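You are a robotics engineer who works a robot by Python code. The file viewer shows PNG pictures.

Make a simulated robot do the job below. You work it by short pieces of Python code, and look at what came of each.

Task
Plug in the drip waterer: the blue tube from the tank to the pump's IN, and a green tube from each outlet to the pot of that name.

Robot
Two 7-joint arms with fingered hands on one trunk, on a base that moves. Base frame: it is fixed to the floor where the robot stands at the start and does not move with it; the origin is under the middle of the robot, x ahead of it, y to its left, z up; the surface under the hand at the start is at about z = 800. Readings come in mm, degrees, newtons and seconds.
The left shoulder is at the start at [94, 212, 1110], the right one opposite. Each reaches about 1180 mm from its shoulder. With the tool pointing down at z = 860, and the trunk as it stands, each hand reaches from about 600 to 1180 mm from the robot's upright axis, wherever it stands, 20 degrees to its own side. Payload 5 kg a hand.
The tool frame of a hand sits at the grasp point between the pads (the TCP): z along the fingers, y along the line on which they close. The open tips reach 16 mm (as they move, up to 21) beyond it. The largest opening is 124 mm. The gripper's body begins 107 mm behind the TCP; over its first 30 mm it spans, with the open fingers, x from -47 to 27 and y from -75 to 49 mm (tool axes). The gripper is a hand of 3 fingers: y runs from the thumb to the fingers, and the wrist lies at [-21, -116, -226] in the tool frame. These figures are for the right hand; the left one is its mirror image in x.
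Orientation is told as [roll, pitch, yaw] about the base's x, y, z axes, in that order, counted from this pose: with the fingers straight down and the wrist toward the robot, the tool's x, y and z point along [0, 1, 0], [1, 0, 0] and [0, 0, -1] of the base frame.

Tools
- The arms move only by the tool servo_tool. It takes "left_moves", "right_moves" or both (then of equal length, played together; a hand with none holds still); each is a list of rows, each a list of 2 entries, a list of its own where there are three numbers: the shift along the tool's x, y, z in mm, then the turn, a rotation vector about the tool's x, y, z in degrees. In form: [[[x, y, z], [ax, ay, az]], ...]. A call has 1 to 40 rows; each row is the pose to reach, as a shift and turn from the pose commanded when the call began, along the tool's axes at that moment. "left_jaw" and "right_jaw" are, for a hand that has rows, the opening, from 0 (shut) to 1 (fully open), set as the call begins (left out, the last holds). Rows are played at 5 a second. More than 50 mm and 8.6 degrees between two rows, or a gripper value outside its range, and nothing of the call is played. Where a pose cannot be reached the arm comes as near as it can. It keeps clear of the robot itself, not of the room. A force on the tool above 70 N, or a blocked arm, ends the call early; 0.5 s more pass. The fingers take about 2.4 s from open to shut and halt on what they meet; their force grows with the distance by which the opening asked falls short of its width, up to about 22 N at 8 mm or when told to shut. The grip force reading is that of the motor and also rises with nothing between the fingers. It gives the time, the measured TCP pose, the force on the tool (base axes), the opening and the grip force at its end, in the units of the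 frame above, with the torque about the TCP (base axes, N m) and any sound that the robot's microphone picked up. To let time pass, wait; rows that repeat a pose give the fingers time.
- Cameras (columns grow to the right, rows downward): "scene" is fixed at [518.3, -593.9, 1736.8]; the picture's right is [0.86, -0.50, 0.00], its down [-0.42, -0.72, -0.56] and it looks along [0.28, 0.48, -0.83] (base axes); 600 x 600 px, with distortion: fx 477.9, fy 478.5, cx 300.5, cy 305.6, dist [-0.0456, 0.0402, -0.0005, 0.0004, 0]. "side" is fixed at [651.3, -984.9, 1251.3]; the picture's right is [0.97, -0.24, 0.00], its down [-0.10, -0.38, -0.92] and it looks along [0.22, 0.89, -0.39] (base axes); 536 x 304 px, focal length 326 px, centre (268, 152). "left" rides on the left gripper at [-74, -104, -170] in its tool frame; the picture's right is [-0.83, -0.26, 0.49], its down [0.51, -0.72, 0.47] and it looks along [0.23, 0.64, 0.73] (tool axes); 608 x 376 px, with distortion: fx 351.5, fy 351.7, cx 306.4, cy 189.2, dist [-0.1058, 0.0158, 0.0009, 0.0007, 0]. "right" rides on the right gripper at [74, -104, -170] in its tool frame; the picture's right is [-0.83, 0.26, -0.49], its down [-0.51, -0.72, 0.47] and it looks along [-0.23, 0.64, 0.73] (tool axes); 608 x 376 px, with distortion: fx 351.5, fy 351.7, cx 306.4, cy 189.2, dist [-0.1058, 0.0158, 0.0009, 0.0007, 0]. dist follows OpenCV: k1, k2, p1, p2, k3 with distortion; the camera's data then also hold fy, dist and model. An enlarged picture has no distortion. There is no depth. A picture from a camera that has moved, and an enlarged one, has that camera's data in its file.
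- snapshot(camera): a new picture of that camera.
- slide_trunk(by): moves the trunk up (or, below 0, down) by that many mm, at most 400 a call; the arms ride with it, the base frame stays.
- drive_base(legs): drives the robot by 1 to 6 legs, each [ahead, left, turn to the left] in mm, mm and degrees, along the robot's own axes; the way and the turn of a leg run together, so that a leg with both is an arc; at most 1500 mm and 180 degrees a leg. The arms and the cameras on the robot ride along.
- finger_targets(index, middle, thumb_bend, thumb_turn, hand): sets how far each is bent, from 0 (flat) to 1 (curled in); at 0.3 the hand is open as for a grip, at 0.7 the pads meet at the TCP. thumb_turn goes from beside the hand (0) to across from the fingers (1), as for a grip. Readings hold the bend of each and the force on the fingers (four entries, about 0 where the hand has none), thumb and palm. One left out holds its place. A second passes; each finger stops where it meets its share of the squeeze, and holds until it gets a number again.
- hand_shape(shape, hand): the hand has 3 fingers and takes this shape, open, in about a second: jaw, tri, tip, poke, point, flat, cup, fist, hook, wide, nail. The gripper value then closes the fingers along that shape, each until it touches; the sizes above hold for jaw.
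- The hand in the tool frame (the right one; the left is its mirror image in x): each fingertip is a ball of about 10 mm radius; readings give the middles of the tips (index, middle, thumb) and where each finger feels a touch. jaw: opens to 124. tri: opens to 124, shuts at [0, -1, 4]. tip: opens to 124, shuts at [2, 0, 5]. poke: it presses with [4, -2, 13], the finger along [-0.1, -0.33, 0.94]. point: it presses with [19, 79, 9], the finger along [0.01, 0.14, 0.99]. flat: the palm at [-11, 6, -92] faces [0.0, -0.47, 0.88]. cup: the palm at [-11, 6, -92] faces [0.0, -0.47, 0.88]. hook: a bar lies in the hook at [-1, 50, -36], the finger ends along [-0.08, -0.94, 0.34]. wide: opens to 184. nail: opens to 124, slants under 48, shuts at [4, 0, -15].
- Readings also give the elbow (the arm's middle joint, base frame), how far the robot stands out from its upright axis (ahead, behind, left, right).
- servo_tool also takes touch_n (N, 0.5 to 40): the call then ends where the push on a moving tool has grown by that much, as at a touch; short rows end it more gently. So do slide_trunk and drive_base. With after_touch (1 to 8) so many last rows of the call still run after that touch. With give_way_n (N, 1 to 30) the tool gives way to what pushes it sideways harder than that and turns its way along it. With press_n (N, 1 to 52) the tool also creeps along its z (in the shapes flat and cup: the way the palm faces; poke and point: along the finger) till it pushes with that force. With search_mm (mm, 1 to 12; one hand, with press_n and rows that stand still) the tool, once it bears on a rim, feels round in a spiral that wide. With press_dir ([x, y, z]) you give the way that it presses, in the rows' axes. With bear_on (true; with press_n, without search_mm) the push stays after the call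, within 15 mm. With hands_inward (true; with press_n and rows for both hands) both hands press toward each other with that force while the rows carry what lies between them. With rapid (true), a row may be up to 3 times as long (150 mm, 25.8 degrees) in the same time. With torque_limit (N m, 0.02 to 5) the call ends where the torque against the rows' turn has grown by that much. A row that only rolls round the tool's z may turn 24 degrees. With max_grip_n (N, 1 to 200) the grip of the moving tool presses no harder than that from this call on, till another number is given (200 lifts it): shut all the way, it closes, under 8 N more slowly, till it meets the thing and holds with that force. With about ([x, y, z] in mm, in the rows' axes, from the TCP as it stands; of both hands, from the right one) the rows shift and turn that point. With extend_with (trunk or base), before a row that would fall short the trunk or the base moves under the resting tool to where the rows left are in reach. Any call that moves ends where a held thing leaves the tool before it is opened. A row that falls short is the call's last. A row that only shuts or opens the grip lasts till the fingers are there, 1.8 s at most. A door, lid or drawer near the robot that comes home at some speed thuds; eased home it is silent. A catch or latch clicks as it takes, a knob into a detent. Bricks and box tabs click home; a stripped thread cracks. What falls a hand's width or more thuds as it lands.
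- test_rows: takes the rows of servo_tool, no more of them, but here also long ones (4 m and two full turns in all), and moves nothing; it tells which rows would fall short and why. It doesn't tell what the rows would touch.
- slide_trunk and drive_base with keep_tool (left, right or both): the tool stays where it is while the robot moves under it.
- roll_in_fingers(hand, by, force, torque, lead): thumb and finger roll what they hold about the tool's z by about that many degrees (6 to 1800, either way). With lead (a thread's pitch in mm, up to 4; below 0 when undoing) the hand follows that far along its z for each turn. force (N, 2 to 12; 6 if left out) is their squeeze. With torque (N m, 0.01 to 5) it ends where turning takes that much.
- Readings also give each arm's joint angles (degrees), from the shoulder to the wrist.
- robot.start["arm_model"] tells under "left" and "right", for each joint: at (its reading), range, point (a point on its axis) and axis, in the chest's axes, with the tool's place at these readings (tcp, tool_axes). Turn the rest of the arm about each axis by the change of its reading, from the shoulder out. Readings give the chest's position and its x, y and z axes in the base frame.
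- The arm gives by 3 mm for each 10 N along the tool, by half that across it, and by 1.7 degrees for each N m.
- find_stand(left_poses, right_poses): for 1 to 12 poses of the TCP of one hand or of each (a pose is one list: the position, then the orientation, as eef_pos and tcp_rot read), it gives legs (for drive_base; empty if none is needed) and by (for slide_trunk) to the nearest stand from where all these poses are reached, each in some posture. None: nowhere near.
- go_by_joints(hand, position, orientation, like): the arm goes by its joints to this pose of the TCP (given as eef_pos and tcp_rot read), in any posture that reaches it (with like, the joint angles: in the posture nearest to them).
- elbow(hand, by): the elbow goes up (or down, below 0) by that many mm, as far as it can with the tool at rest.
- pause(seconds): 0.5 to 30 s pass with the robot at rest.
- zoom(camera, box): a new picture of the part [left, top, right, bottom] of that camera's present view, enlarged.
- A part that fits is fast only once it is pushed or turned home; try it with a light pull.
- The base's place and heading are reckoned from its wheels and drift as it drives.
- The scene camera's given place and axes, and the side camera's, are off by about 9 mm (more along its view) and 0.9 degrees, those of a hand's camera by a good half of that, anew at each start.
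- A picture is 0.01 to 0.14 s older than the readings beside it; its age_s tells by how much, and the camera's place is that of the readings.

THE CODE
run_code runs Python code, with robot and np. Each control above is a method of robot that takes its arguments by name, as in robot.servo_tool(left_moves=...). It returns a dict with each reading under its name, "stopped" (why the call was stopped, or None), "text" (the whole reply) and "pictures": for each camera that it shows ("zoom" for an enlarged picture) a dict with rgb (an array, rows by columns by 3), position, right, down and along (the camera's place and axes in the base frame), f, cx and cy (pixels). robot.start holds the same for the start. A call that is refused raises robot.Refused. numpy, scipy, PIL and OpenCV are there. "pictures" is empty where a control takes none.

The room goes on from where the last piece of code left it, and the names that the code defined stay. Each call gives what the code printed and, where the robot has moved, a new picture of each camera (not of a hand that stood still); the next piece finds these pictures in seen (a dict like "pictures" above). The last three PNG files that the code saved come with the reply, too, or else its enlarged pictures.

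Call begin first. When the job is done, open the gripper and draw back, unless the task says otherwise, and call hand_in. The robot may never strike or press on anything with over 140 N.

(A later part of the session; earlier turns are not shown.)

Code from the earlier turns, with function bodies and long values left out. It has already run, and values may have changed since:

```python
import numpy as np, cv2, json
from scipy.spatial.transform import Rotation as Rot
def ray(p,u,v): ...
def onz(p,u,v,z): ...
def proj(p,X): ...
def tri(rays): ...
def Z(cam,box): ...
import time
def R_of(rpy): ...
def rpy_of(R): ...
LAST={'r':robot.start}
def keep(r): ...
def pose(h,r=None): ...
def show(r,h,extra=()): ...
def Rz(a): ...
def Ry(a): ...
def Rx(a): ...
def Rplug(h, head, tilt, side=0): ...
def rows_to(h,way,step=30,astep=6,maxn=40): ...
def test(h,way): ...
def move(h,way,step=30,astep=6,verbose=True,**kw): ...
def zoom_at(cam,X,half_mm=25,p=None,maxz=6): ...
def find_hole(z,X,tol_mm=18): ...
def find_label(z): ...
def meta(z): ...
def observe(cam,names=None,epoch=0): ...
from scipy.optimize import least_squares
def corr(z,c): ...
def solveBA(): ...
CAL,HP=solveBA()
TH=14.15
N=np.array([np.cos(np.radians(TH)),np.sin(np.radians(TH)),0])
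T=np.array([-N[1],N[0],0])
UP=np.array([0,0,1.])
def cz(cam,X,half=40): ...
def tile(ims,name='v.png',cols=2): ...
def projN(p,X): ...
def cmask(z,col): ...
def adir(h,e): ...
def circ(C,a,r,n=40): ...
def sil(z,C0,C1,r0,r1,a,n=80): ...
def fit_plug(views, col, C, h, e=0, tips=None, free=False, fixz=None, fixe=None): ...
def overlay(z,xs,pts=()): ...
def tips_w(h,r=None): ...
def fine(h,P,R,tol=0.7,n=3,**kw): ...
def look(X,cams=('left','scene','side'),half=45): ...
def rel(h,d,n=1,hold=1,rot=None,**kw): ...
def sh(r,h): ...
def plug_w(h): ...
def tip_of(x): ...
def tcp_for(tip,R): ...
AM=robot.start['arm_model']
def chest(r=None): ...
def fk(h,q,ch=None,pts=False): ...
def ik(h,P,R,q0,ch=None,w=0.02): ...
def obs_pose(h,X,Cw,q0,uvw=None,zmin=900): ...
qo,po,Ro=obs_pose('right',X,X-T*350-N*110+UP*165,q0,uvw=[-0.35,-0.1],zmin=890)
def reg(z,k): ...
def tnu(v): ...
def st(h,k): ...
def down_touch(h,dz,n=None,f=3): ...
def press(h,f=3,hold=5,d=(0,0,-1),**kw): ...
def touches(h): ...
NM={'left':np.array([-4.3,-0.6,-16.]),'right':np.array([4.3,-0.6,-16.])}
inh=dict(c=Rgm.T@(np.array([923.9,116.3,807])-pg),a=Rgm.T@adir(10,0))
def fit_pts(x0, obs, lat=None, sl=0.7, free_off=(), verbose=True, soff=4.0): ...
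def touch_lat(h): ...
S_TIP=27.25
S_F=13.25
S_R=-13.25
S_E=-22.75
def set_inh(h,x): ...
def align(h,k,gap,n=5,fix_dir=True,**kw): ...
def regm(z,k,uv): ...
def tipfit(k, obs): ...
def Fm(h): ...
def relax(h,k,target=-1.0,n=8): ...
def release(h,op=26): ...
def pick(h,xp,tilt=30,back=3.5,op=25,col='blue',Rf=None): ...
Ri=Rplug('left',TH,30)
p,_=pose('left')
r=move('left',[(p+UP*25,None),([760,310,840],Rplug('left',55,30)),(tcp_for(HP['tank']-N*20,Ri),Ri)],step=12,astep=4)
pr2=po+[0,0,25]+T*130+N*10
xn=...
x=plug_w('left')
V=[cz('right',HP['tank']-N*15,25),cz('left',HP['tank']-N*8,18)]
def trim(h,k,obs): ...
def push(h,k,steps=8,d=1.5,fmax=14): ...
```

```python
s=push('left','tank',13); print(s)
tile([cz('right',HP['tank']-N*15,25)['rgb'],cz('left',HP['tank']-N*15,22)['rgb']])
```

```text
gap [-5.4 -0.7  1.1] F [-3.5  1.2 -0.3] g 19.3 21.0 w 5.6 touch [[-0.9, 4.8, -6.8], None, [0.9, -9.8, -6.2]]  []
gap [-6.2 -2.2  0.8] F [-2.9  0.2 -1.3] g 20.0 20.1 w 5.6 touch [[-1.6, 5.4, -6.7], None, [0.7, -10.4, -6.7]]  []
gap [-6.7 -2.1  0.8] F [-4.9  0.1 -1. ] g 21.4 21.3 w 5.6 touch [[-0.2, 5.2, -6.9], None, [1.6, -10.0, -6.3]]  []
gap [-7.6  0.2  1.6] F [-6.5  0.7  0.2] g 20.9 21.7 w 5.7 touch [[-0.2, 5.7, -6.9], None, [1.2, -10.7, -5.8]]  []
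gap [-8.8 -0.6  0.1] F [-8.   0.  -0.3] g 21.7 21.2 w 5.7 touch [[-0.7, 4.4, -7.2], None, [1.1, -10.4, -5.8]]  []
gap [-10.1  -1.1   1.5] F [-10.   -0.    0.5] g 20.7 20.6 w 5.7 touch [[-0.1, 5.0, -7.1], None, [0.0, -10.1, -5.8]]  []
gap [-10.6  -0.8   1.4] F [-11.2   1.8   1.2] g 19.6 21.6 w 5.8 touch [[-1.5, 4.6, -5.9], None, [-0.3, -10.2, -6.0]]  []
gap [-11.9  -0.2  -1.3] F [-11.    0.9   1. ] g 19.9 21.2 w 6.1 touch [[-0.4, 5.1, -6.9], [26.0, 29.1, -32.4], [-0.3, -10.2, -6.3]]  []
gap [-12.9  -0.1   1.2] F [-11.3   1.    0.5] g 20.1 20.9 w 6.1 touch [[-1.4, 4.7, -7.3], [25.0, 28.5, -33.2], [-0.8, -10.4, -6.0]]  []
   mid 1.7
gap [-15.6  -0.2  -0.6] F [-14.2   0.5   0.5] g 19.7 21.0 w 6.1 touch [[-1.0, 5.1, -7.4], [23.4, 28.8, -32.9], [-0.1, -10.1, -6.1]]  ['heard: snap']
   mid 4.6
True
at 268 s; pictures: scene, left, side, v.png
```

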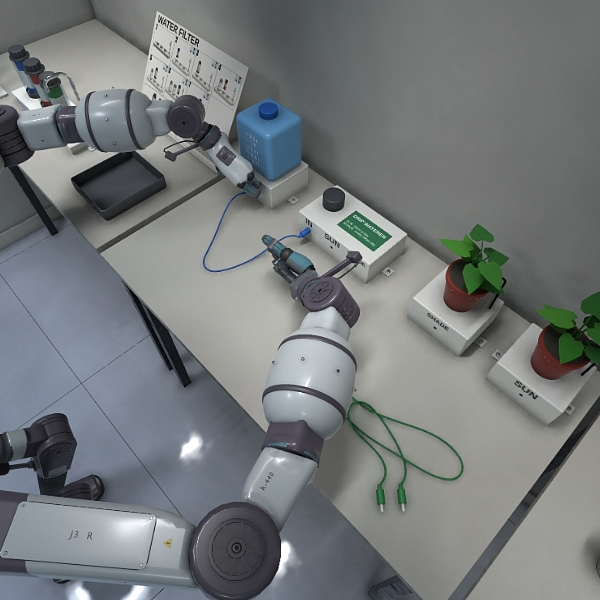

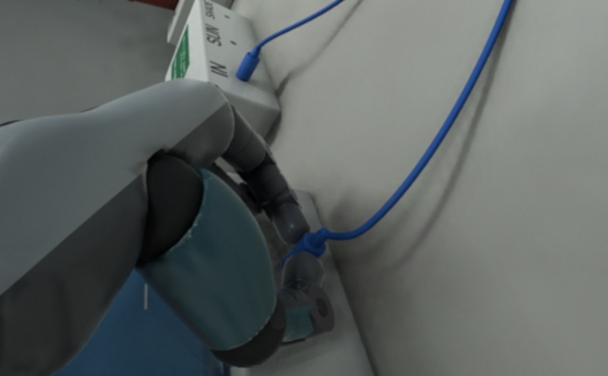

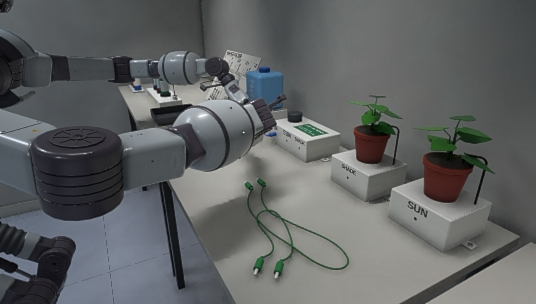

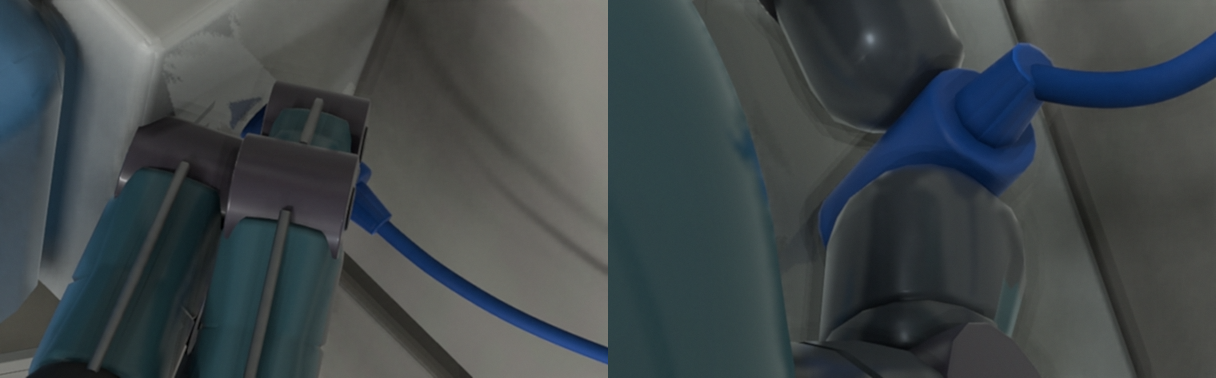

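```python
def finish(h,k,extra=1):
    for i in range(extra):
        r=rel(h,N*1.5,n=2,hold=3); st(h,k)
    relax(h,k,3.0)
    if Fm(h)[0]>1.5: r=rel(h,N*0.7,hold=3); st(h,k)
    release(h)
finish('left','tank')
xs=np.r_[HP['tank']-N*S_F,TH,0]
v=cz('right',HP['tank']-N*15,25); tile([v['rgb'],cz('left',HP['tank']-N*15,22)['rgb'],overlay(v,[xs])])
```

```text
gap [-16.1  -0.4  -0.8] F [-17.3  -0.1  -0.3] g 19.9 21.0 w 6.0 touch [[-0.3, 5.2, -7.3], [23.4, 29.3, -33.7], [0.2, -10.3, -6.6]]  []
gap [-16.   -0.5  -0.7] F [-12.4   0.1   0.1] g 19.0 20.7 w 6.0 touch [[-1.2, 4.8, -7.7], [23.8, 28.9, -32.3], [-0.4, -10.1, -7.0]]  []
gap [-13.8  -1.4   0.6] F [-4.6 -0.2  1.1] g 17.9 19.4 w 5.5 touch [[-1.0, 5.4, -8.1], [23.7, 30.1, -33.4], [-0.1, -10.2, -7.4]]  []
gap [-12.9  -2.2   0.4] F [-1.1  0.3 -0.5] g 21.0 20.8 w 4.9 touch [[-1.3, 6.1, -7.3], None, [3.3, -8.2, -7.5]]  []
gap [-12.9  -2.3   0.4] F [-1.   0.1 -0.8] g 20.4 20.1 w 4.6 touch [[-1.4, 5.5, -7.2], None, [2.6, -7.7, -7.2]]  []
gap [-12.8  -2.4   0.4] F [3.1 0.4 0.2] g 19.1 18.6 w 4.5 touch [[-1.1, 6.0, -7.0], None, [3.0, -7.6, -7.2]]  []
gap [-12.9  -2.4   0.3] F [ 3.6 -0.4 -0.1] g 18.8 18.3 w 4.5 touch [[-0.8, 6.1, -6.9], None, [3.3, -7.7, -6.7]]  []
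t 277.1 None p [886.9, 332.6, 834.8] F [0.53, 0.02, 0.14] w 26.4 g 0.0 [0.1, 0.0, 0.0, 0.0, 0.0, 0.0] tips [-3.8, 23.0, -12.8] [-2.7, -24.4, -16.0] touch None
t 278.9 None p [874.2, 328.6, 866.8] F [-0.5, 0.8, -0.1] w 26.4 g 0.1 [0.1, 0.0, 0.0, 0.0, 0.0, 0.0] tips [-3.8, 23.0, -12.8] [-2.7, -24.4, -16.0] touch None
at 279 s; pictures: scene, left, side, v.png
```

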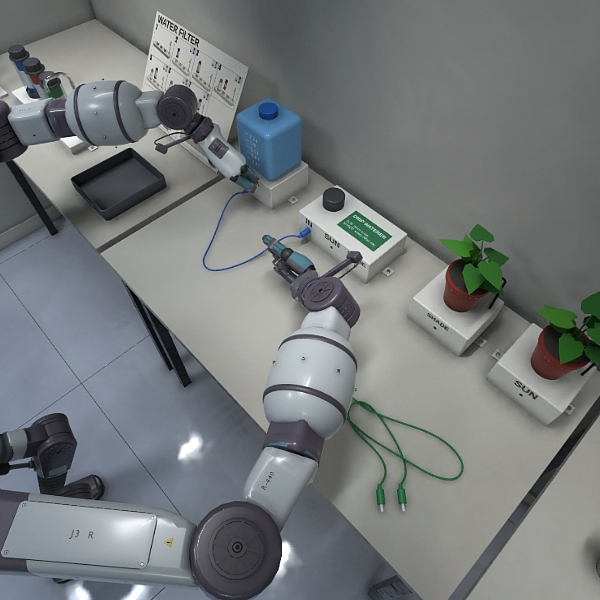

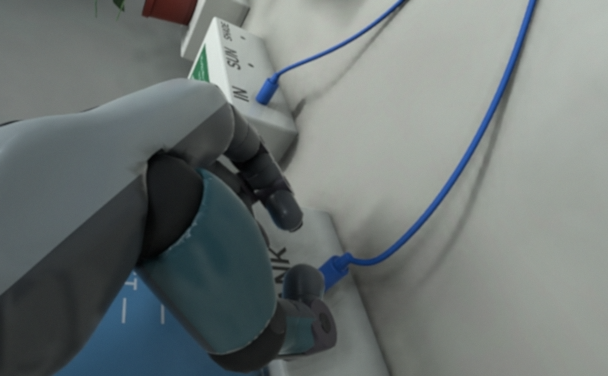

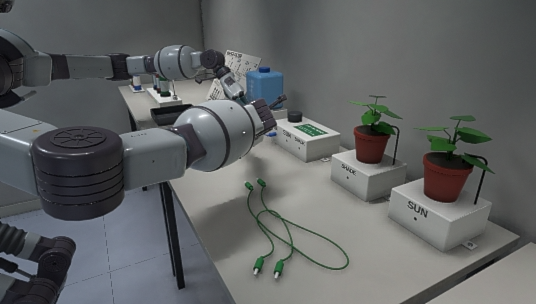

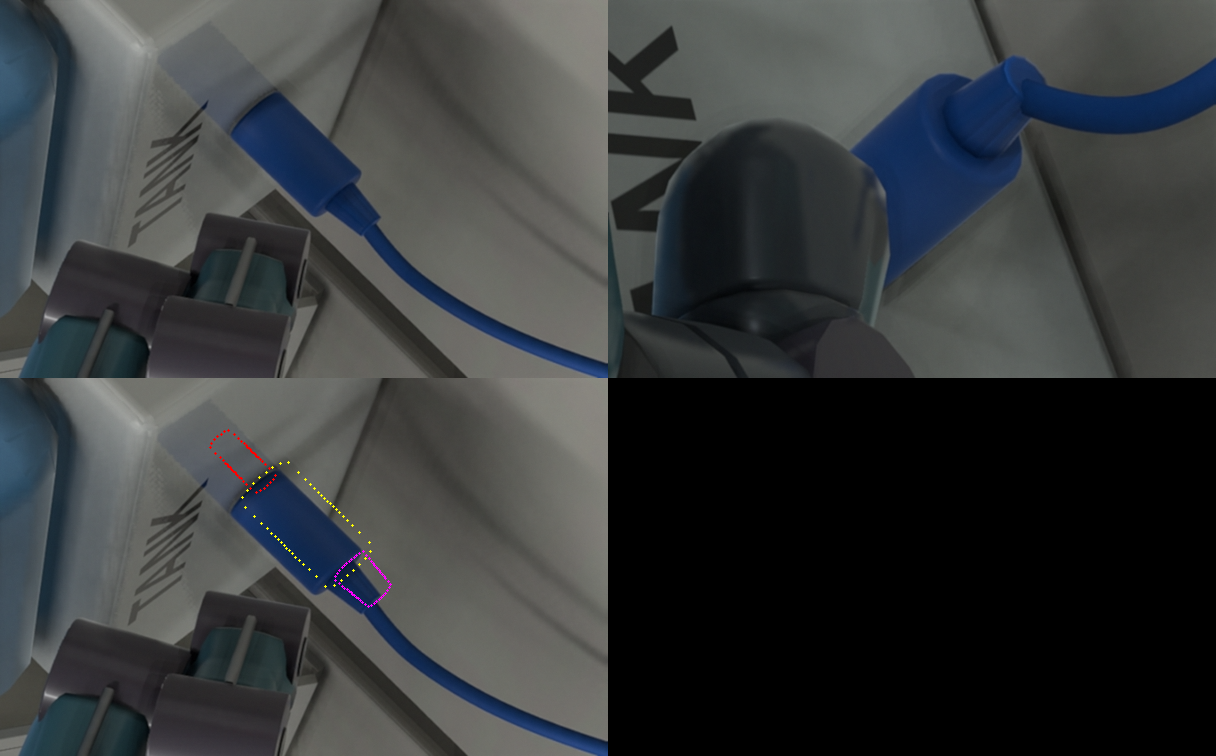

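```python
p,_=pose('left')
move('left',[(p-N*50+UP*30,None),([760,250,1000],Rplug('left',40,20))],step=25)
move('right',[([790,-120,1050],Ro)],step=25)
print(LAST['r']['left_joint angles'],LAST['r']['right_joint angles'])
GPl={}
ims=[]
for n,(c,hd) in dict(A=([783,-188],104),B=([822,-178],104),C=([738,-497],-121),D=([772,-517],-121)).items():
    C=np.r_[c,806.3]; V=[cz('scene',C,30),cz('side',C,30)]
    GPl[n]=fit_plug(V,'green',C,hd,0,fixz=806.3,fixe=0); print(n,GPl[n])
    if n in 'AC': keepV=V
    else: ims+=[overlay(z,[GPl[k] for k in GPl]) for z in V]
tile(ims)
```

```text
left at [760.8 251.2 998.2] [20.1, 0.0, -49.9] err [ 0.8  1.2 -1.8] 0.1 stop None F [0.2, -0.7, -0.1] w 26.4 elbow [352.1, 616.4, 1096.1]
right at [ 790.1 -119.8 1048.4] [113.5, 70.6, 36.5] err [ 0.1  0.2 -1.6] 0.3 stop None F [-0.2, -0.2, -0.4] w 29.5 elbow [406.0, -577.1, 1085.9]
[120.5, 61.5, -70.0, 113.4, 75.7, -68.2, -3.6] [120.5, 53.7, -81.2, 87.5, 143.7, -65.1, 90.1]
A [ 789.7 -184.7  806.   104.8   -0.1]
B [ 827.9 -174.2  806.1  105.    -0.1]
C [ 748.9 -497.8  806.2 -118.5   -0. ]
D [ 784.7 -514.3  806.  -118.2   -0. ]
at 284 s; pictures: scene, right, left, side, v.png
```

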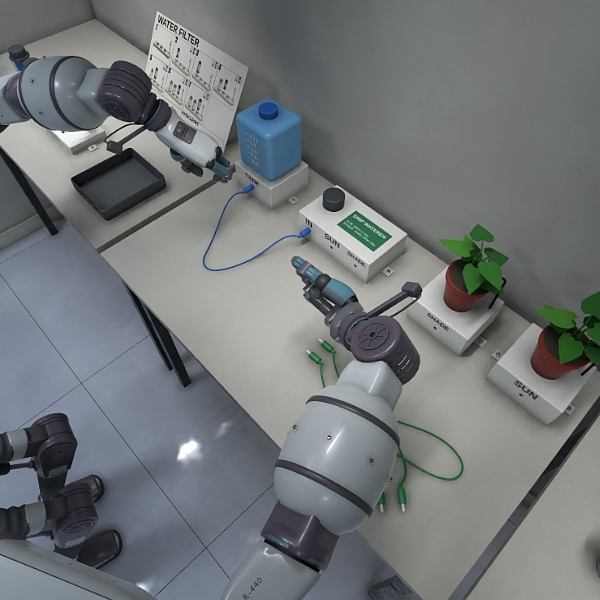

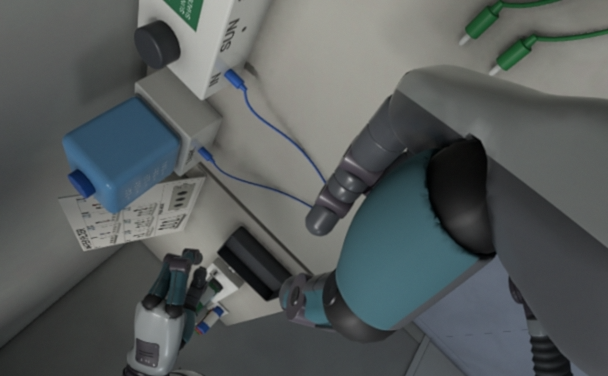

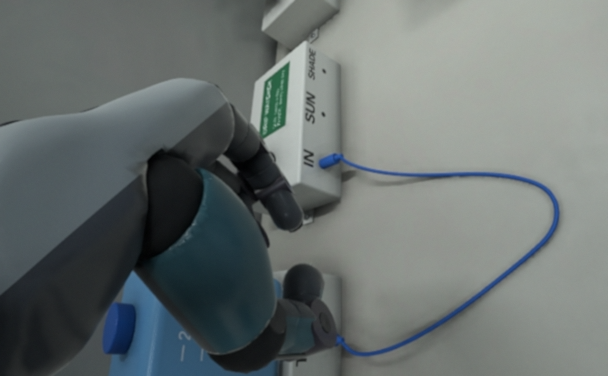

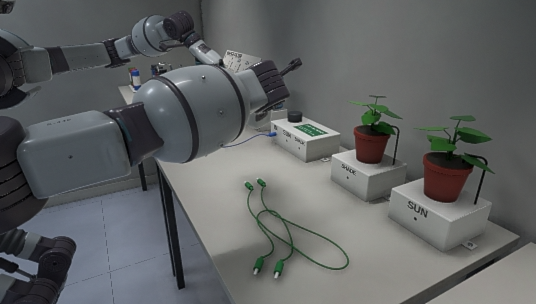

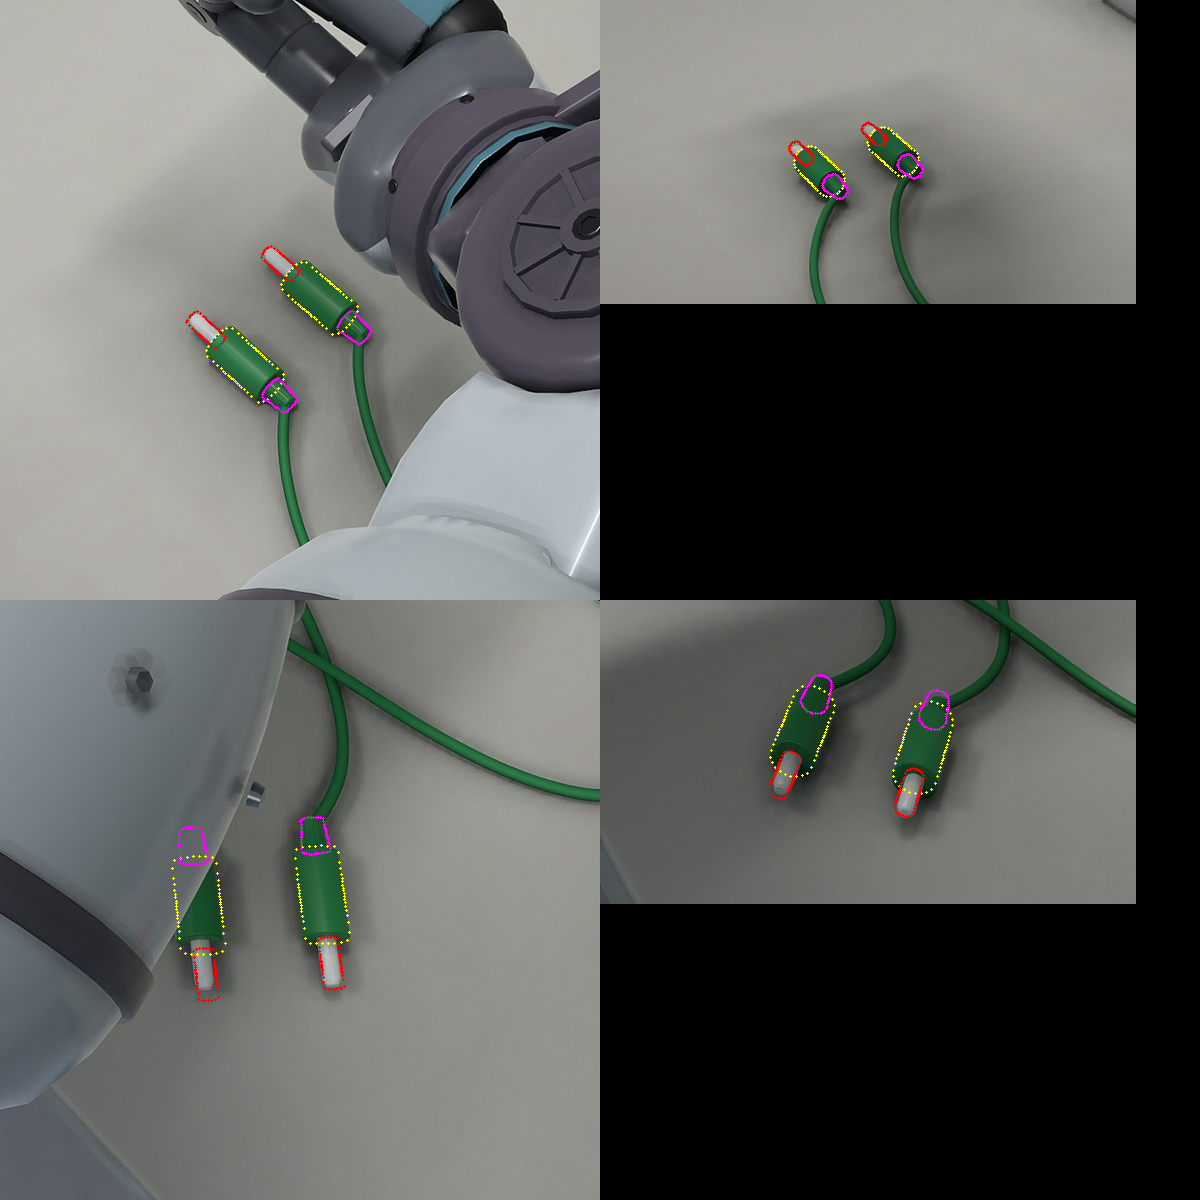

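```python
cp0,cR0=chest(); b0=np.array(LAST['r']['robot x, y, heading'])
def chest_at(x,y,hd):
    Rr=Rz(hd-b0[2]); return np.array([x,y,0])+Rr@(cp0-np.array([b0[0],b0[1],0])),Rr@cR0
def ik2(h,P,R,q0,ch):
    rg=np.array(AM[h]['range'])
    def res(q):
        p,Rq,Pt=fk(h,q,ch,True); m=np.minimum(q-rg[:,0],rg[:,1]-q)
        return np.r_[p-P,3*np.degrees(Rot.from_matrix(Rq.T@R).as_rotvec()),0.02*(q-q0),0.08*np.maximum(0,25-m),0.03*max(0,990-Pt[3][2])]
    s=least_squares(res,np.clip(q0,rg[:,0]+2,rg[:,1]-2),bounds=(rg[:,0]+1,rg[:,1]-1),max_nfev=40,xtol=1e-4,ftol=1e-4)
    q=s.x; return q,np.linalg.norm(s.fun[:6]),np.minimum(q-rg[:,0],rg[:,1]-q).min(),fk(h,q,ch,True)[2][3]
def grasp_pose(h,xp,tilt=30):
    R=Rplug(h,xp[3],tilt); G=xp[:3]-adir(xp[3],0)*3.5; G[2]=812.5; return G-R@NM[h],R
def ins_pose(h,k):
    R=Rplug(h,TH,30); return HP[k]-N*8-UP*5,R
qn=np.array([105,45,-68,100,55,-80,20.])
t0=time.time()
for n_,t_,hd in [(0,-300,14),(0,-450,14),(-60,-450,14),(-60,-600,14),(0,-300,0),(0,-450,0),(-60,-300,0),(0,-600,25),(-60,-520,5)]:
    b=N*n_+T*t_; ch=chest_at(b[0],b[1],hd); out=[]
    for P,R in [grasp_pose('right',GPl['C']),ins_pose('right','shade'),ins_pose('right','pshade')]:
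        q,e,m,el=ik2('right',P,R,qn,ch); out.append((round(e,1),round(m),q.round().astype(int).tolist(),int(el[2])))
    print(n_,t_,hd,out)
print(time.time()-t0)
```

```text
0 -300 14 [(np.float64(0.0), 9, [142, 55, -124, 124, 60, -106, 101], 1174), (np.float64(0.0), 48, [108, 25, -70, 76, 81, -53, -56], 987), (np.float64(0.0), 57, [104, 42, -62, 76, 95, -58, -77], 985)]
0 -450 14 [(np.float64(0.0), 12, [145, 33, -127, 121, 76, -103, 117], 1228), (np.float64(0.0), 33, [110, 10, -71, 67, 73, -52, -49], 988), (np.float64(0.0), 55, [107, 32, -68, 78, 86, -54, -63], 986)]
-60 -450 14 [(np.float64(0.0), 13, [143, 31, -125, 112, 75, -102, 110], 1219), (np.float64(0.0), 26, [109, 3, -62, 50, 74, -54, -63], 989), (np.float64(0.0), 48, [108, 25, -64, 63, 88, -57, -72], 986)]
-60 -600 14 [(np.float64(0.0), 15, [144, 13, -125, 104, 87, -100, 117], 1242), (np.float64(0.9), 2, [117, -21, -64, 15, 81, -48, -75], 1059), (np.float64(0.0), 35, [109, 12, -65, 58, 80, -55, -64], 987)]
0 -300 0 [(np.float64(0.0), 15, [142, 34, -123, 116, 64, -100, 100], 1205), (np.float64(0.0), 27, [109, 4, -70, 62, 82, -55, -65], 986), (np.float64(0.0), 44, [108, 21, -65, 63, 94, -61, -82], 984)]
0 -450 0 [(np.float64(0.0), 16, [145, 15, -124, 113, 78, -99, 113], 1243), (np.float64(0.1), 12, [112, -11, -73, 50, 79, -51, -60], 1008), (np.float64(0.0), 34, [109, 11, -69, 65, 87, -56, -70], 985)]
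-60 -300 0 [(np.float64(0.0), 16, [139, 31, -120, 107, 64, -99, 95], 1191), (np.float64(0.1), 18, [111, -5, -63, 42, 84, -57, -78], 1004), (np.float64(0.0), 32, [108, 9, -53, 44, 87, -67, -93], 987)]
0 -600 25 [(np.float64(0.0), 12, [146, 27, -128, 119, 88, -103, 129], 1243), (np.float64(0.0), 33, [110, 10, -69, 62, 65, -52, -41], 990), (np.float64(0.0), 59, [107, 36, -69, 82, 76, -52, -47], 988)]
-60 -520 5 [(np.float64(0.0), 16, [144, 11, -124, 103, 82, -99, 111], 1236), (np.float64(4.4), 1, [120, -22, -87, 20, 107, -44, -78], 1065), (np.float64(0.0), 28, [109, 5, -62, 51, 82, -58, -75], 987)]
2.135995388031006
at 284 s; pictures: none, as the robot has not moved
```

```python
ch=chest()
for P,R in [grasp_pose('right',GPl['C']),ins_pose('right','shade'),ins_pose('right','pshade')]:
    q,e,m,el=ik2('right',P,R,qn,ch); print(e,m,q,el)
Pg,Rg=grasp_pose('right',GPl['C'])
print(test('right',[([760,-300,1050],R_of([-20,0,40])),(Pg+[0,0,150],Rg),(Pg,Rg)]))
qc,_,_,_=ik2('right',Pg+[0,0,150],Rg,qn,ch); print(qc,fk('right',qc,pts=True)[2])
Xs=HP['shade']-N*15
qol,pol,Rol=obs_pose('left',Xs,Xs+T*350-N*110+UP*190,np.array([107,45,-76,78,137,-63,83.]),uvw=[0.35,-0.1],zmin=930)
print(test('left',[(pol+[0,0,80],Rol),(pol,Rol)]))
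```

```text
0.017787398358736852 19.091288867202934 [109.6  63.8 -82.2 104.4  36.7 -95.9  58. ] [ 330.5 -625.2 1045.3]
0.03239361875722686 46.66871316655369 [107.4  23.7 -62.4  61.5  96.1 -63.4 -87.4] [ 529.7 -374.4  984.2]
0.06935108313038198 29.270565574996773 [ 109.4   22.4  -41.2   31.3   89.6  -81.7 -115.4] [ 536.8 -372.3 1009.2]
every row is in reach
right fingertips at the last pose, as now bent (base frame): [[767.0, -518.0, 796.0], [751.0, -488.0, 857.0], [723.0, -494.0, 798.0]]
[ 132.8   64.6  -93.5  105.3   48.3 -100.9   53.4] [[  95.3 -127.8 1105.9]
 [  95.3 -211.5 1105.9]
 [ 156.3 -341.2 1114.1]
 [ 331.2 -628.2 1135.4]
 [ 461.4 -563.2 1144. ]
 [ 688.7 -367.3 1156.8]
 [ 707.3 -402.3 1118.7]]
q [114.5  59.9 -87.1 109.  111.5 -29.7 135.4] tcp [788.5  86.3 935.6] [-124.5   78.4  -15.7] cam [ 784.4  276.5 1030.4] uv [429.8 153.2] elbow [ 361.4  608.  1057.2] wrist [ 676.1  298.4 1019.9]
every row is in reach
left fingertips at the last pose, as now bent (base frame): [[792.0, 99.0, 914.0], [757.0, 135.0, 932.0], [781.0, 103.0, 959.0]]
at 284 s; pictures: scene, side
```

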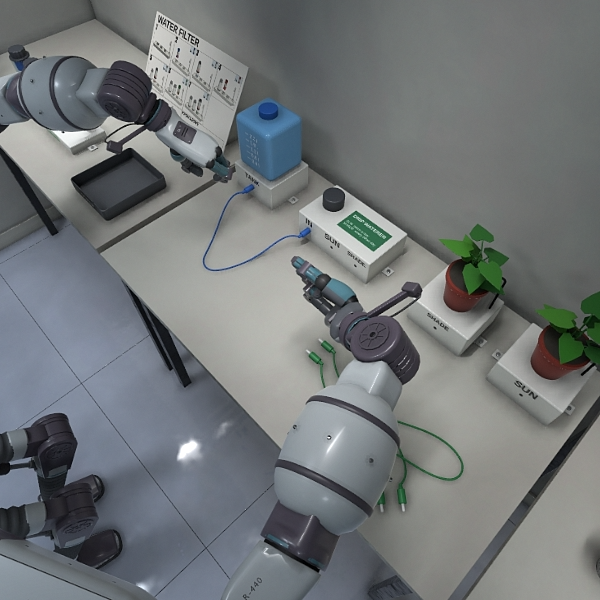

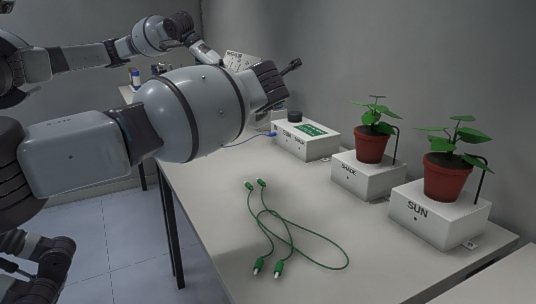

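```python
r=keep(robot.hand_shape(shape='nail',hand='right'))
move('right',[([760,-300,1050],R_of([-20,0,40]))],step=30,astep=6,right_jaw=21/124)
move('right',[(Pg+[0,0,150],Rg),(Pg+[0,0,70],Rg)],step=25,astep=6)
print(LAST['r']['right_joint angles']); sh(LAST['r'],'right')
Cm=(GPl['C'][:3]+GPl['D'][:3])/2
V=[cz('right',Cm,35),cz('side',Cm,35),cz('scene',Cm,35)]
xc=fit_plug(V[:2],'green',GPl['C'][:3],GPl['C'][3],0,fixz=806.5,fixe=0); print(xc)
tile([overlay(z,[xc,GPl['D']]) for z in V])
```

```text
right at [ 761.1 -300.2 1051.3] [-20.0, -0.2, 40.2] err [ 1.1 -0.2  1.3] 0.3 stop None F [0.0, 0.8, 0.5] w 21.3 elbow [328.7, -626.9, 1160.4]
right at [ 745.2 -505.2  870.2] [-30.0, 0.2, -28.5] err [-0.3  0.1 -0.6] 0.2 stop None F [0.2, 0.2, 0.7] w 21.3 elbow [331.3, -628.5, 1112.9]
[126.1, 64.6, -95.5, 105.4, 44.4, -96.1, 58.3]
t 294.1 None p [745.2, -505.2, 870.2] F [0.2, 0.2, 0.7] w 21.3 g 0.1 [0.0, 0.0, 0.0, 0.0, 0.0, 0.0] tips [5.2, 21.1, -14.5] [2.9, -22.0, -16.1] touch None
[ 749.3 -497.7  806.4 -118.6   -0. ]
at 294 s; pictures: scene, right, side, v.png
```

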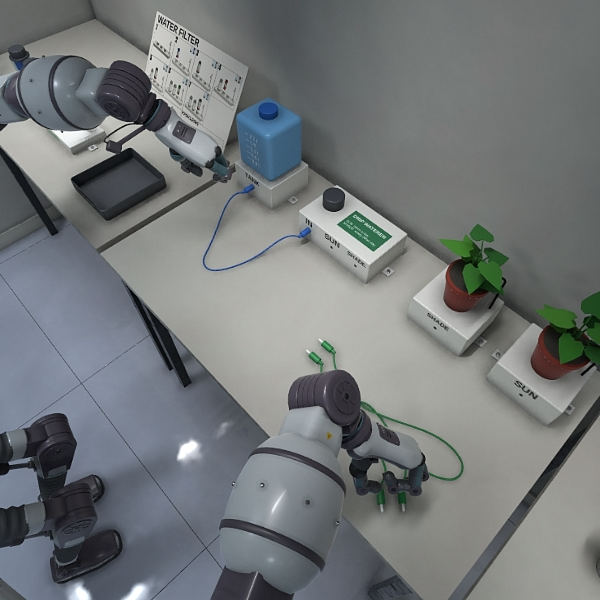

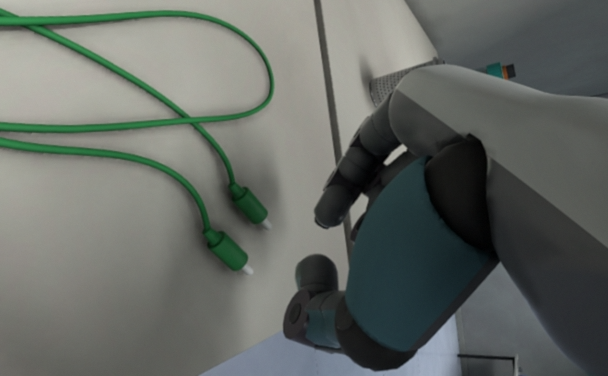

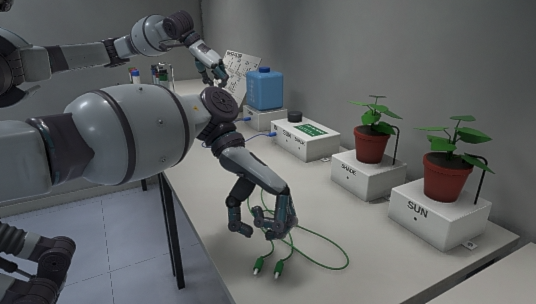

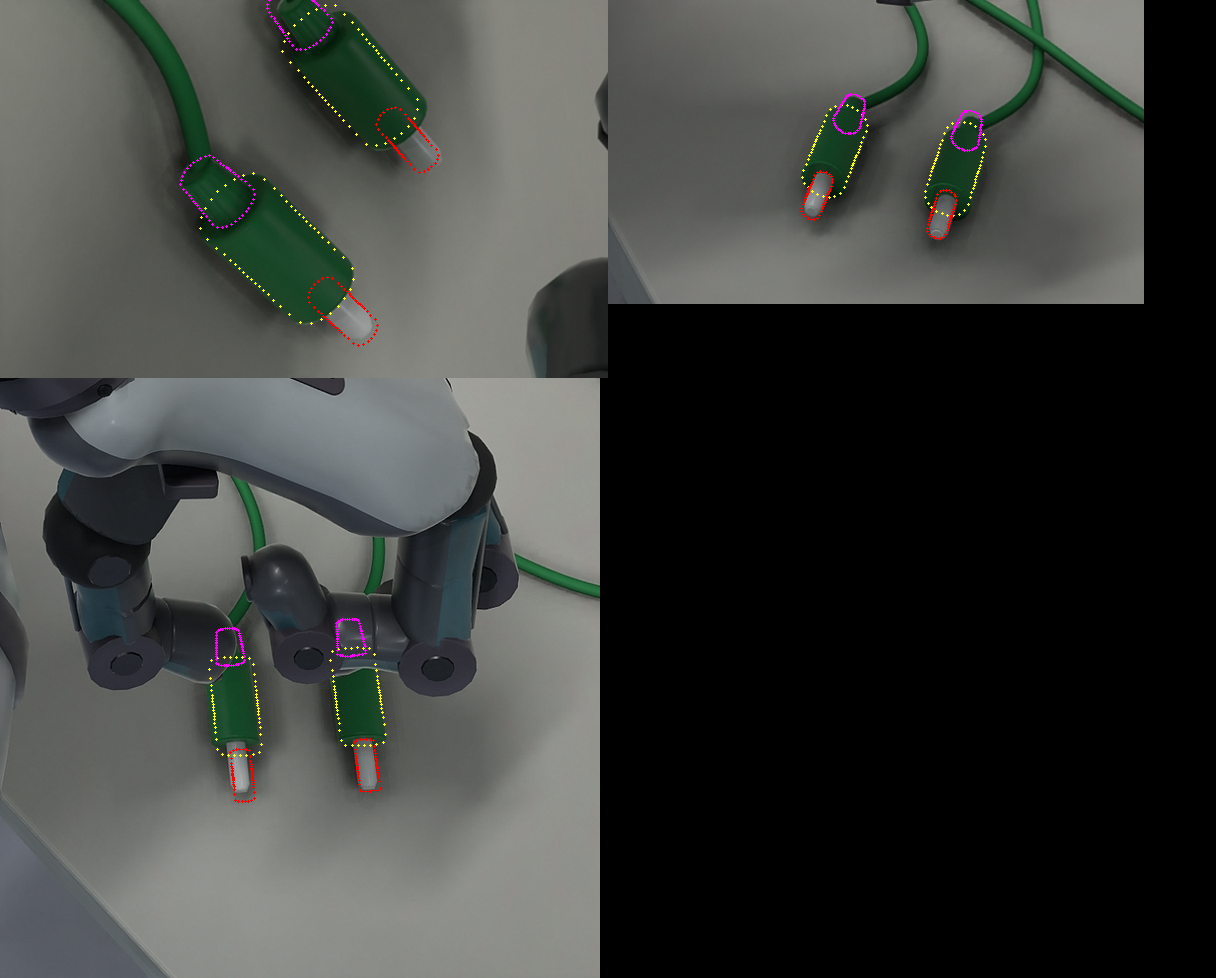

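```python
def pick_down(h,xp,tilt=30,back=3.5,op=25,lat=0.):
    hd=xp[3]; Rg=Rplug(h,hd,tilt); G=xp[:3]-adir(hd,0)*back+Rg[:,1]*lat; G[2]=812.5
    Pg=G-Rg@NM[h]
    move(h,[(Pg+[0,0,45],Rg),(Pg+[0,0,24],Rg)],step=15,**{h+'_jaw':op/124})
    p,_=pose(h); r=rel(h,np.r_[(Pg-p)[:2]*0.7,-6],n=3,touch_n=3)
    r=down_touch(h,26); sh(r,h); print('expected z',Pg[2],tips_w(h)[[0,2]],touches(h))
def pick_close(h,xp):
    hd=xp[3]; v0=cz(h,xp[:3],25)
    r=press(h,3); r=press(h,3,hold=8,max_grip_n=5,**{h+'_jaw':0}); sh(r,h)
    pg,Rgm=pose(h)
    inh['c']=Rgm.T@(np.r_[xp[:2],804.0]-pg); inh['c'][1]=-1.5; inh['a']=Rgm.T@adir(hd,0)
    r=rel(h,[0,0,8],n=3,hold=3); sh(r,h)
    r=rel(h,[0,0,0],hold=7,max_grip_n=12,**{h+'_jaw':0}); sh(r,h)
    r=rel(h,[0,0,0],hold=7,max_grip_n=200,**{h+'_jaw':0}); sh(r,h)
    x=plug_w(h); v1=cz(h,x[:3],25)
    tile([overlay(v0,[xp]),overlay(v1,[x])]); print(inh)
    return v0,v1
xc[:3]-=adir(xc[3],0)*1.0
pick_down('right',xc,op=21,lat=-2)
tile([cz('right',Cm,35)['rgb'],cz('side',Cm,35)['rgb']])
```

```text
right at [ 745.2 -503.9  824.6] [-30.0, -0.3, -28.9] err [ 0.6 -0.5 -0.2] 0.4 stop None F [0.6, -0.6, 0.2] w 21.3 elbow [338.4, -625.3, 1100.3]
t 299.2 stopped in row 11 (right hand): the force on the tool changed by as much as was asked; the commanded pose now lies on the row's line, as far along as the tool got p [744.2, -502.3, 809.1] F [0.1, -0.2, 1.5] w 21.5 g 0.1 [1.8, 0.1, 0.0, 0.0, 0.0, 0.0] tips [5.1, 21.0, -13.7] [2.9, -22.0, -16.1] touch [[6.0, 40.6, -14.8], None, None]
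expected z 800.793593539449 [[ 768.  -502.6  818.5]
 [ 730.  -482.4  821.5]] [[785.8, -510.9, 819.1], None, None]
at 299 s; pictures: scene, right, side, v.png
```

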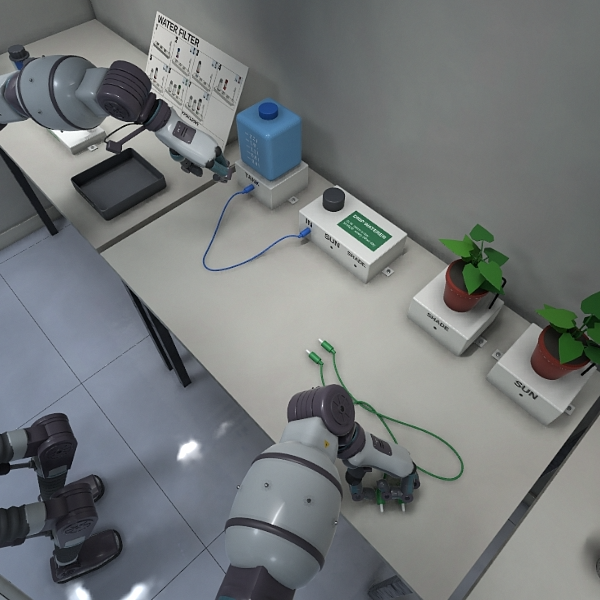

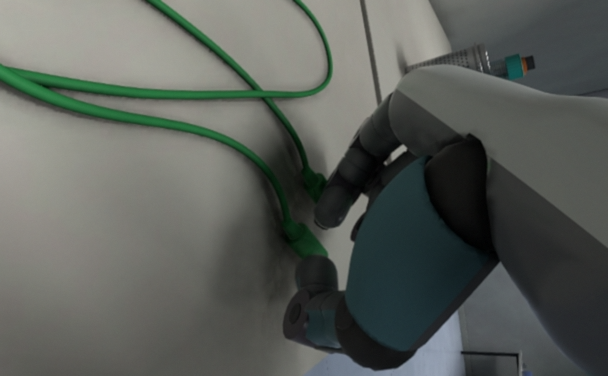

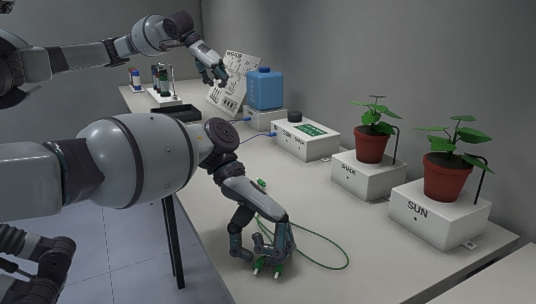

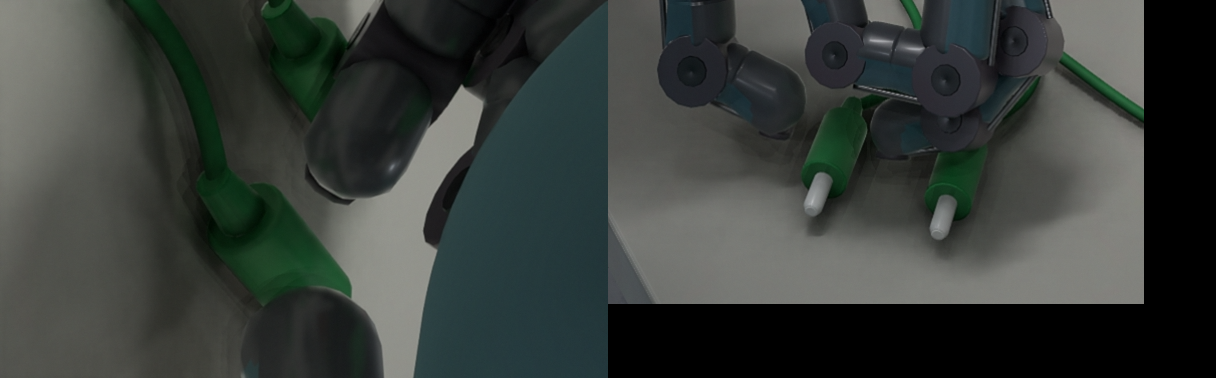

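```python
def shift_plug(h,xp,d,turn=0,tilt=20):
    p,_=pose(h)
    if p[2]<845: rel(h,[0,0,850-p[2]],n=3)
    keep(robot.hand_shape(shape='tip',hand=h))
    Rg=Rplug(h,xp[3],tilt); M=np.array([-3. if h=='left' else 3.,-0.5,10.]); Pg=np.r_[xp[:2],807.]-Rg@M
    move(h,[(Pg+[0,0,45],Rg)],step=15,**{h+'_jaw':23/124}); rel(h,[0,0,0],hold=4)
    move(h,[(Pg+[0,0,22],Rg)],step=10)
    p,_=pose(h); r=rel(h,np.r_[(Pg-p)[:2]*0.7,-6],n=3,touch_n=3)
    r=down_touch(h,24); sh(r,h); print('expected z',Pg[2],touches(h))
    if pose(h)[0][2]>Pg[2]+4.5: print('too high'); return False
    r=rel(h,[0,0,0],hold=7,max_grip_n=5,**{h+'_jaw':0}); sh(r,h)
    r=rel(h,[0,0,2],hold=1)
    r=rel(h,np.r_[d[:2],0],n=int(np.linalg.norm(d)/4)+1,rot=[0,0,turn]); sh(r,h)
    r=rel(h,[0,0,-1.5],hold=1)
    r=rel(h,[0,0,0],hold=5,**{h+'_jaw':24/124})
    r=rel(h,[0,0,50],n=4)
    keep(robot.hand_shape(shape='nail',hand=h)); rel(h,[0,0,0],hold=6,**{h+'_jaw':25/124})
    return True
a=adir(xc[3],0); lat=np.array([a[1],-a[0],0]); print(lat)
d=lat*26-a*20
ok=shift_plug('right',xc,d)
C=xc[:3]+d
V=[cz('right',C,35),cz('side',C,35),cz('scene',C,35)]
xc2=fit_plug(V[:2],'green',C,xc[3],0,fixz=806.5,fixe=0); print(xc2)
tile([overlay(z,[xc2,GPl['D']]) for z in V])
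```

```text
[-0.9  0.5  0. ]
right at [ 751.5 -498.3  862.9] [-20.2, 0.1, -28.6] err [ 1.  -1.8  0.5] 0.2 stop None F [0.1, 0.2, -0.8] w 70.5 elbow [311.4, -636.9, 1106.0]
right at [ 749.9 -494.8  840.2] [-19.8, 0.1, -28.6] err [-0.6  1.7  0.8] 0.2 stop None F [0.8, -0.1, 0.1] w 24.5 elbow [313.3, -638.3, 1101.4]
t 309.6 stopped in row 15 (right hand): the force on the tool changed by as much as was asked; the commanded pose now lies on the row's line, as far along as the tool got p [751.4, -496.8, 817.8] F [-0.8, -0.9, 0.8] w 24.6 g 0.0 [0.4, 0.0, 0.1, 0.1, 0.0, 0.0] tips [2.8, 21.8, 5.3] [-0.4, -22.8, 2.9] touch [[6.0, 24.0, 16.1], None, None]
expected z 817.4229866378361 [[772.5, -508.1, 800.6], None, None]
t 312.2 None p [750.8, -497.4, 817.8] F [0.37, -0.04, 1.92] w 9.2 g 4.7 [6.2, 0.0, 0.0, 0.0, 4.6, 0.0] tips [2.9, 13.2, 4.5] [1.0, -15.4, 2.3] touch [[3.3, 8.1, 9.8], None, [2.3, -7.8, 7.7]]
t 315.2 None p [736.5, -467.1, 818.9] F [-1.4, -0.7, -0.1] w 10.0 g 3.2 [2.5, 0.0, 0.0, 0.0, 2.4, 0.1] tips [2.9, 13.2, 4.5] [1.0, -15.4, 2.3] touch [[3.3, 4.7, 7.9], None, [2.0, -7.8, 6.8]]
[ 737.7 -467.   806.2 -120.8    0. ]
at 324 s; pictures: scene, right, side, v.png
```

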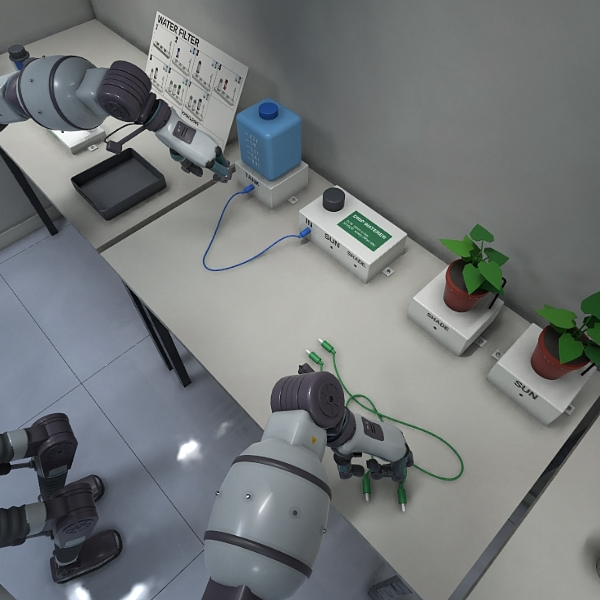

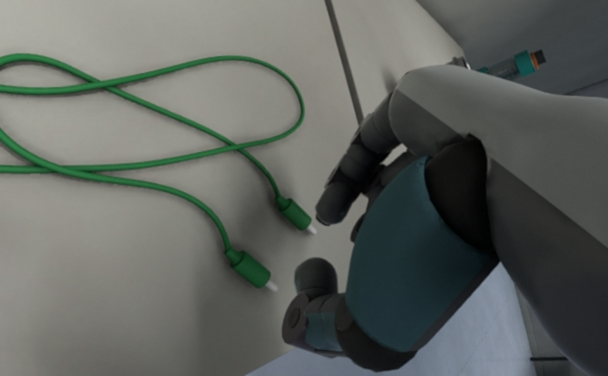

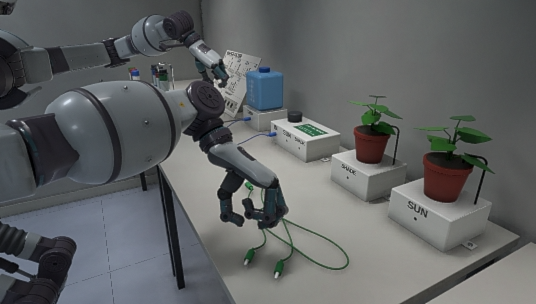

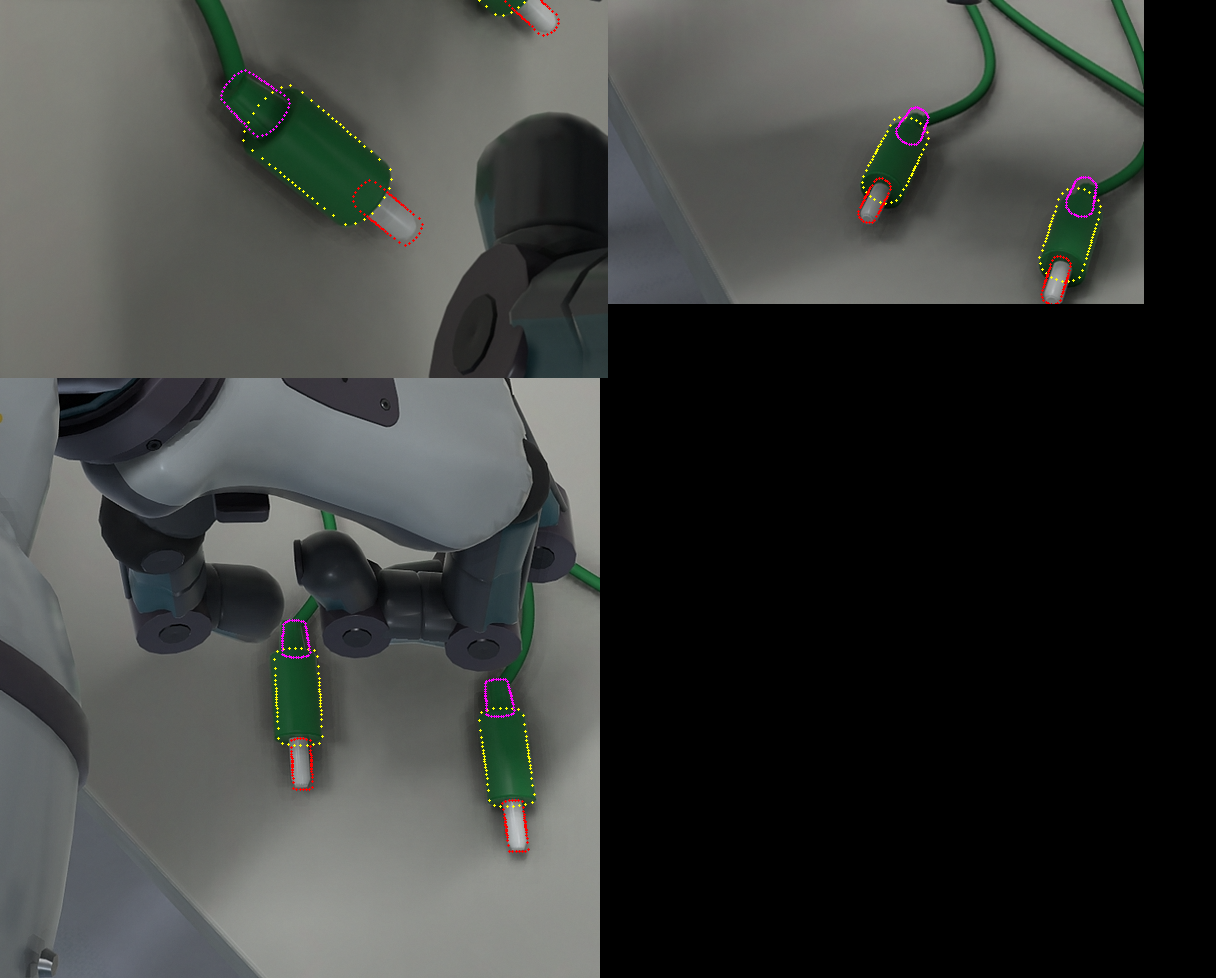

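```python
pick_down('right',xc2,op=24,back=4.0)
if pose('right')[0][2]<804: vv=pick_close('right',xc2)
```

```text
right at [ 733.8 -473.6  822.5] [-30.1, -0.2, -30.7] err [-0.4  0.3 -2.3] 0.2 stop None F [1.1, -0.2, 0.3] w 24.1 elbow [347.9, -619.1, 1087.4]
t 329.5 stopped in row 16 (right hand): the force on the tool changed by as much as was asked; the commanded pose now lies on the row's line, as far along as the tool got p [734.3, -475.1, 801.6] F [0.0, -0.1, 0.2] w 24.7 g 0.1 [0.0, 0.0, 0.1, 0.0, 0.0, 0.0] tips [5.0, 21.8, -13.9] [2.9, -22.4, -16.2] touch None
expected z 800.793593539449 [[ 758.8 -476.5  811.3]
 [ 720.4 -454.5  814.1]] []
t 333.3 None p [734.0, -475.5, 801.3] F [-0.11, -0.67, 3.1] w 8.7 g 5.2 [5.9, 0.0, 0.0, 0.1, 3.7, 0.0] tips [5.9, 13.2, -14.1] [3.1, -16.6, -15.6] touch [[7.8, 6.8, -8.8], None, [4.3, -7.8, -12.2]]
t 334.6 None p [733.7, -474.3, 808.8] F [-0.05, -0.07, -0.18] w 8.0 g 3.6 [3.0, 0.0, 0.1, 0.0, 3.0, 0.0] tips [5.9, 13.2, -14.1] [3.1, -16.6, -15.6] touch [[4.2, 4.8, -11.1], None, [4.3, -8.8, -11.6]]
t 336.3 None p [733.8, -474.2, 808.8] F [0.09, 0.0, -0.16] w 7.5 g 5.5 [4.6, 0.1, 0.1, 0.1, 4.8, 0.0] tips [5.9, 13.2, -14.1] [3.1, -16.6, -15.6] touch [[3.5, 4.4, -9.0], None, [3.0, -8.6, -11.9]]
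t 338.0 None p [733.8, -474.3, 808.8] F [0.05, 0.25, -0.03] w 7.5 g 9.8 [9.3, 0.0, 0.0, 0.0, 9.4, 0.0] tips [5.9, 13.2, -14.1] [3.1, -16.6, -15.6] touch [[2.1, 5.3, -8.5], None, [1.7, -8.8, -8.9]]
{'c': array([ 6.6, -1.5, -7. ]), 'a': array([-0.9,  0. ,  0.5])}
at 338 s; pictures: scene, right, side, v.png
```

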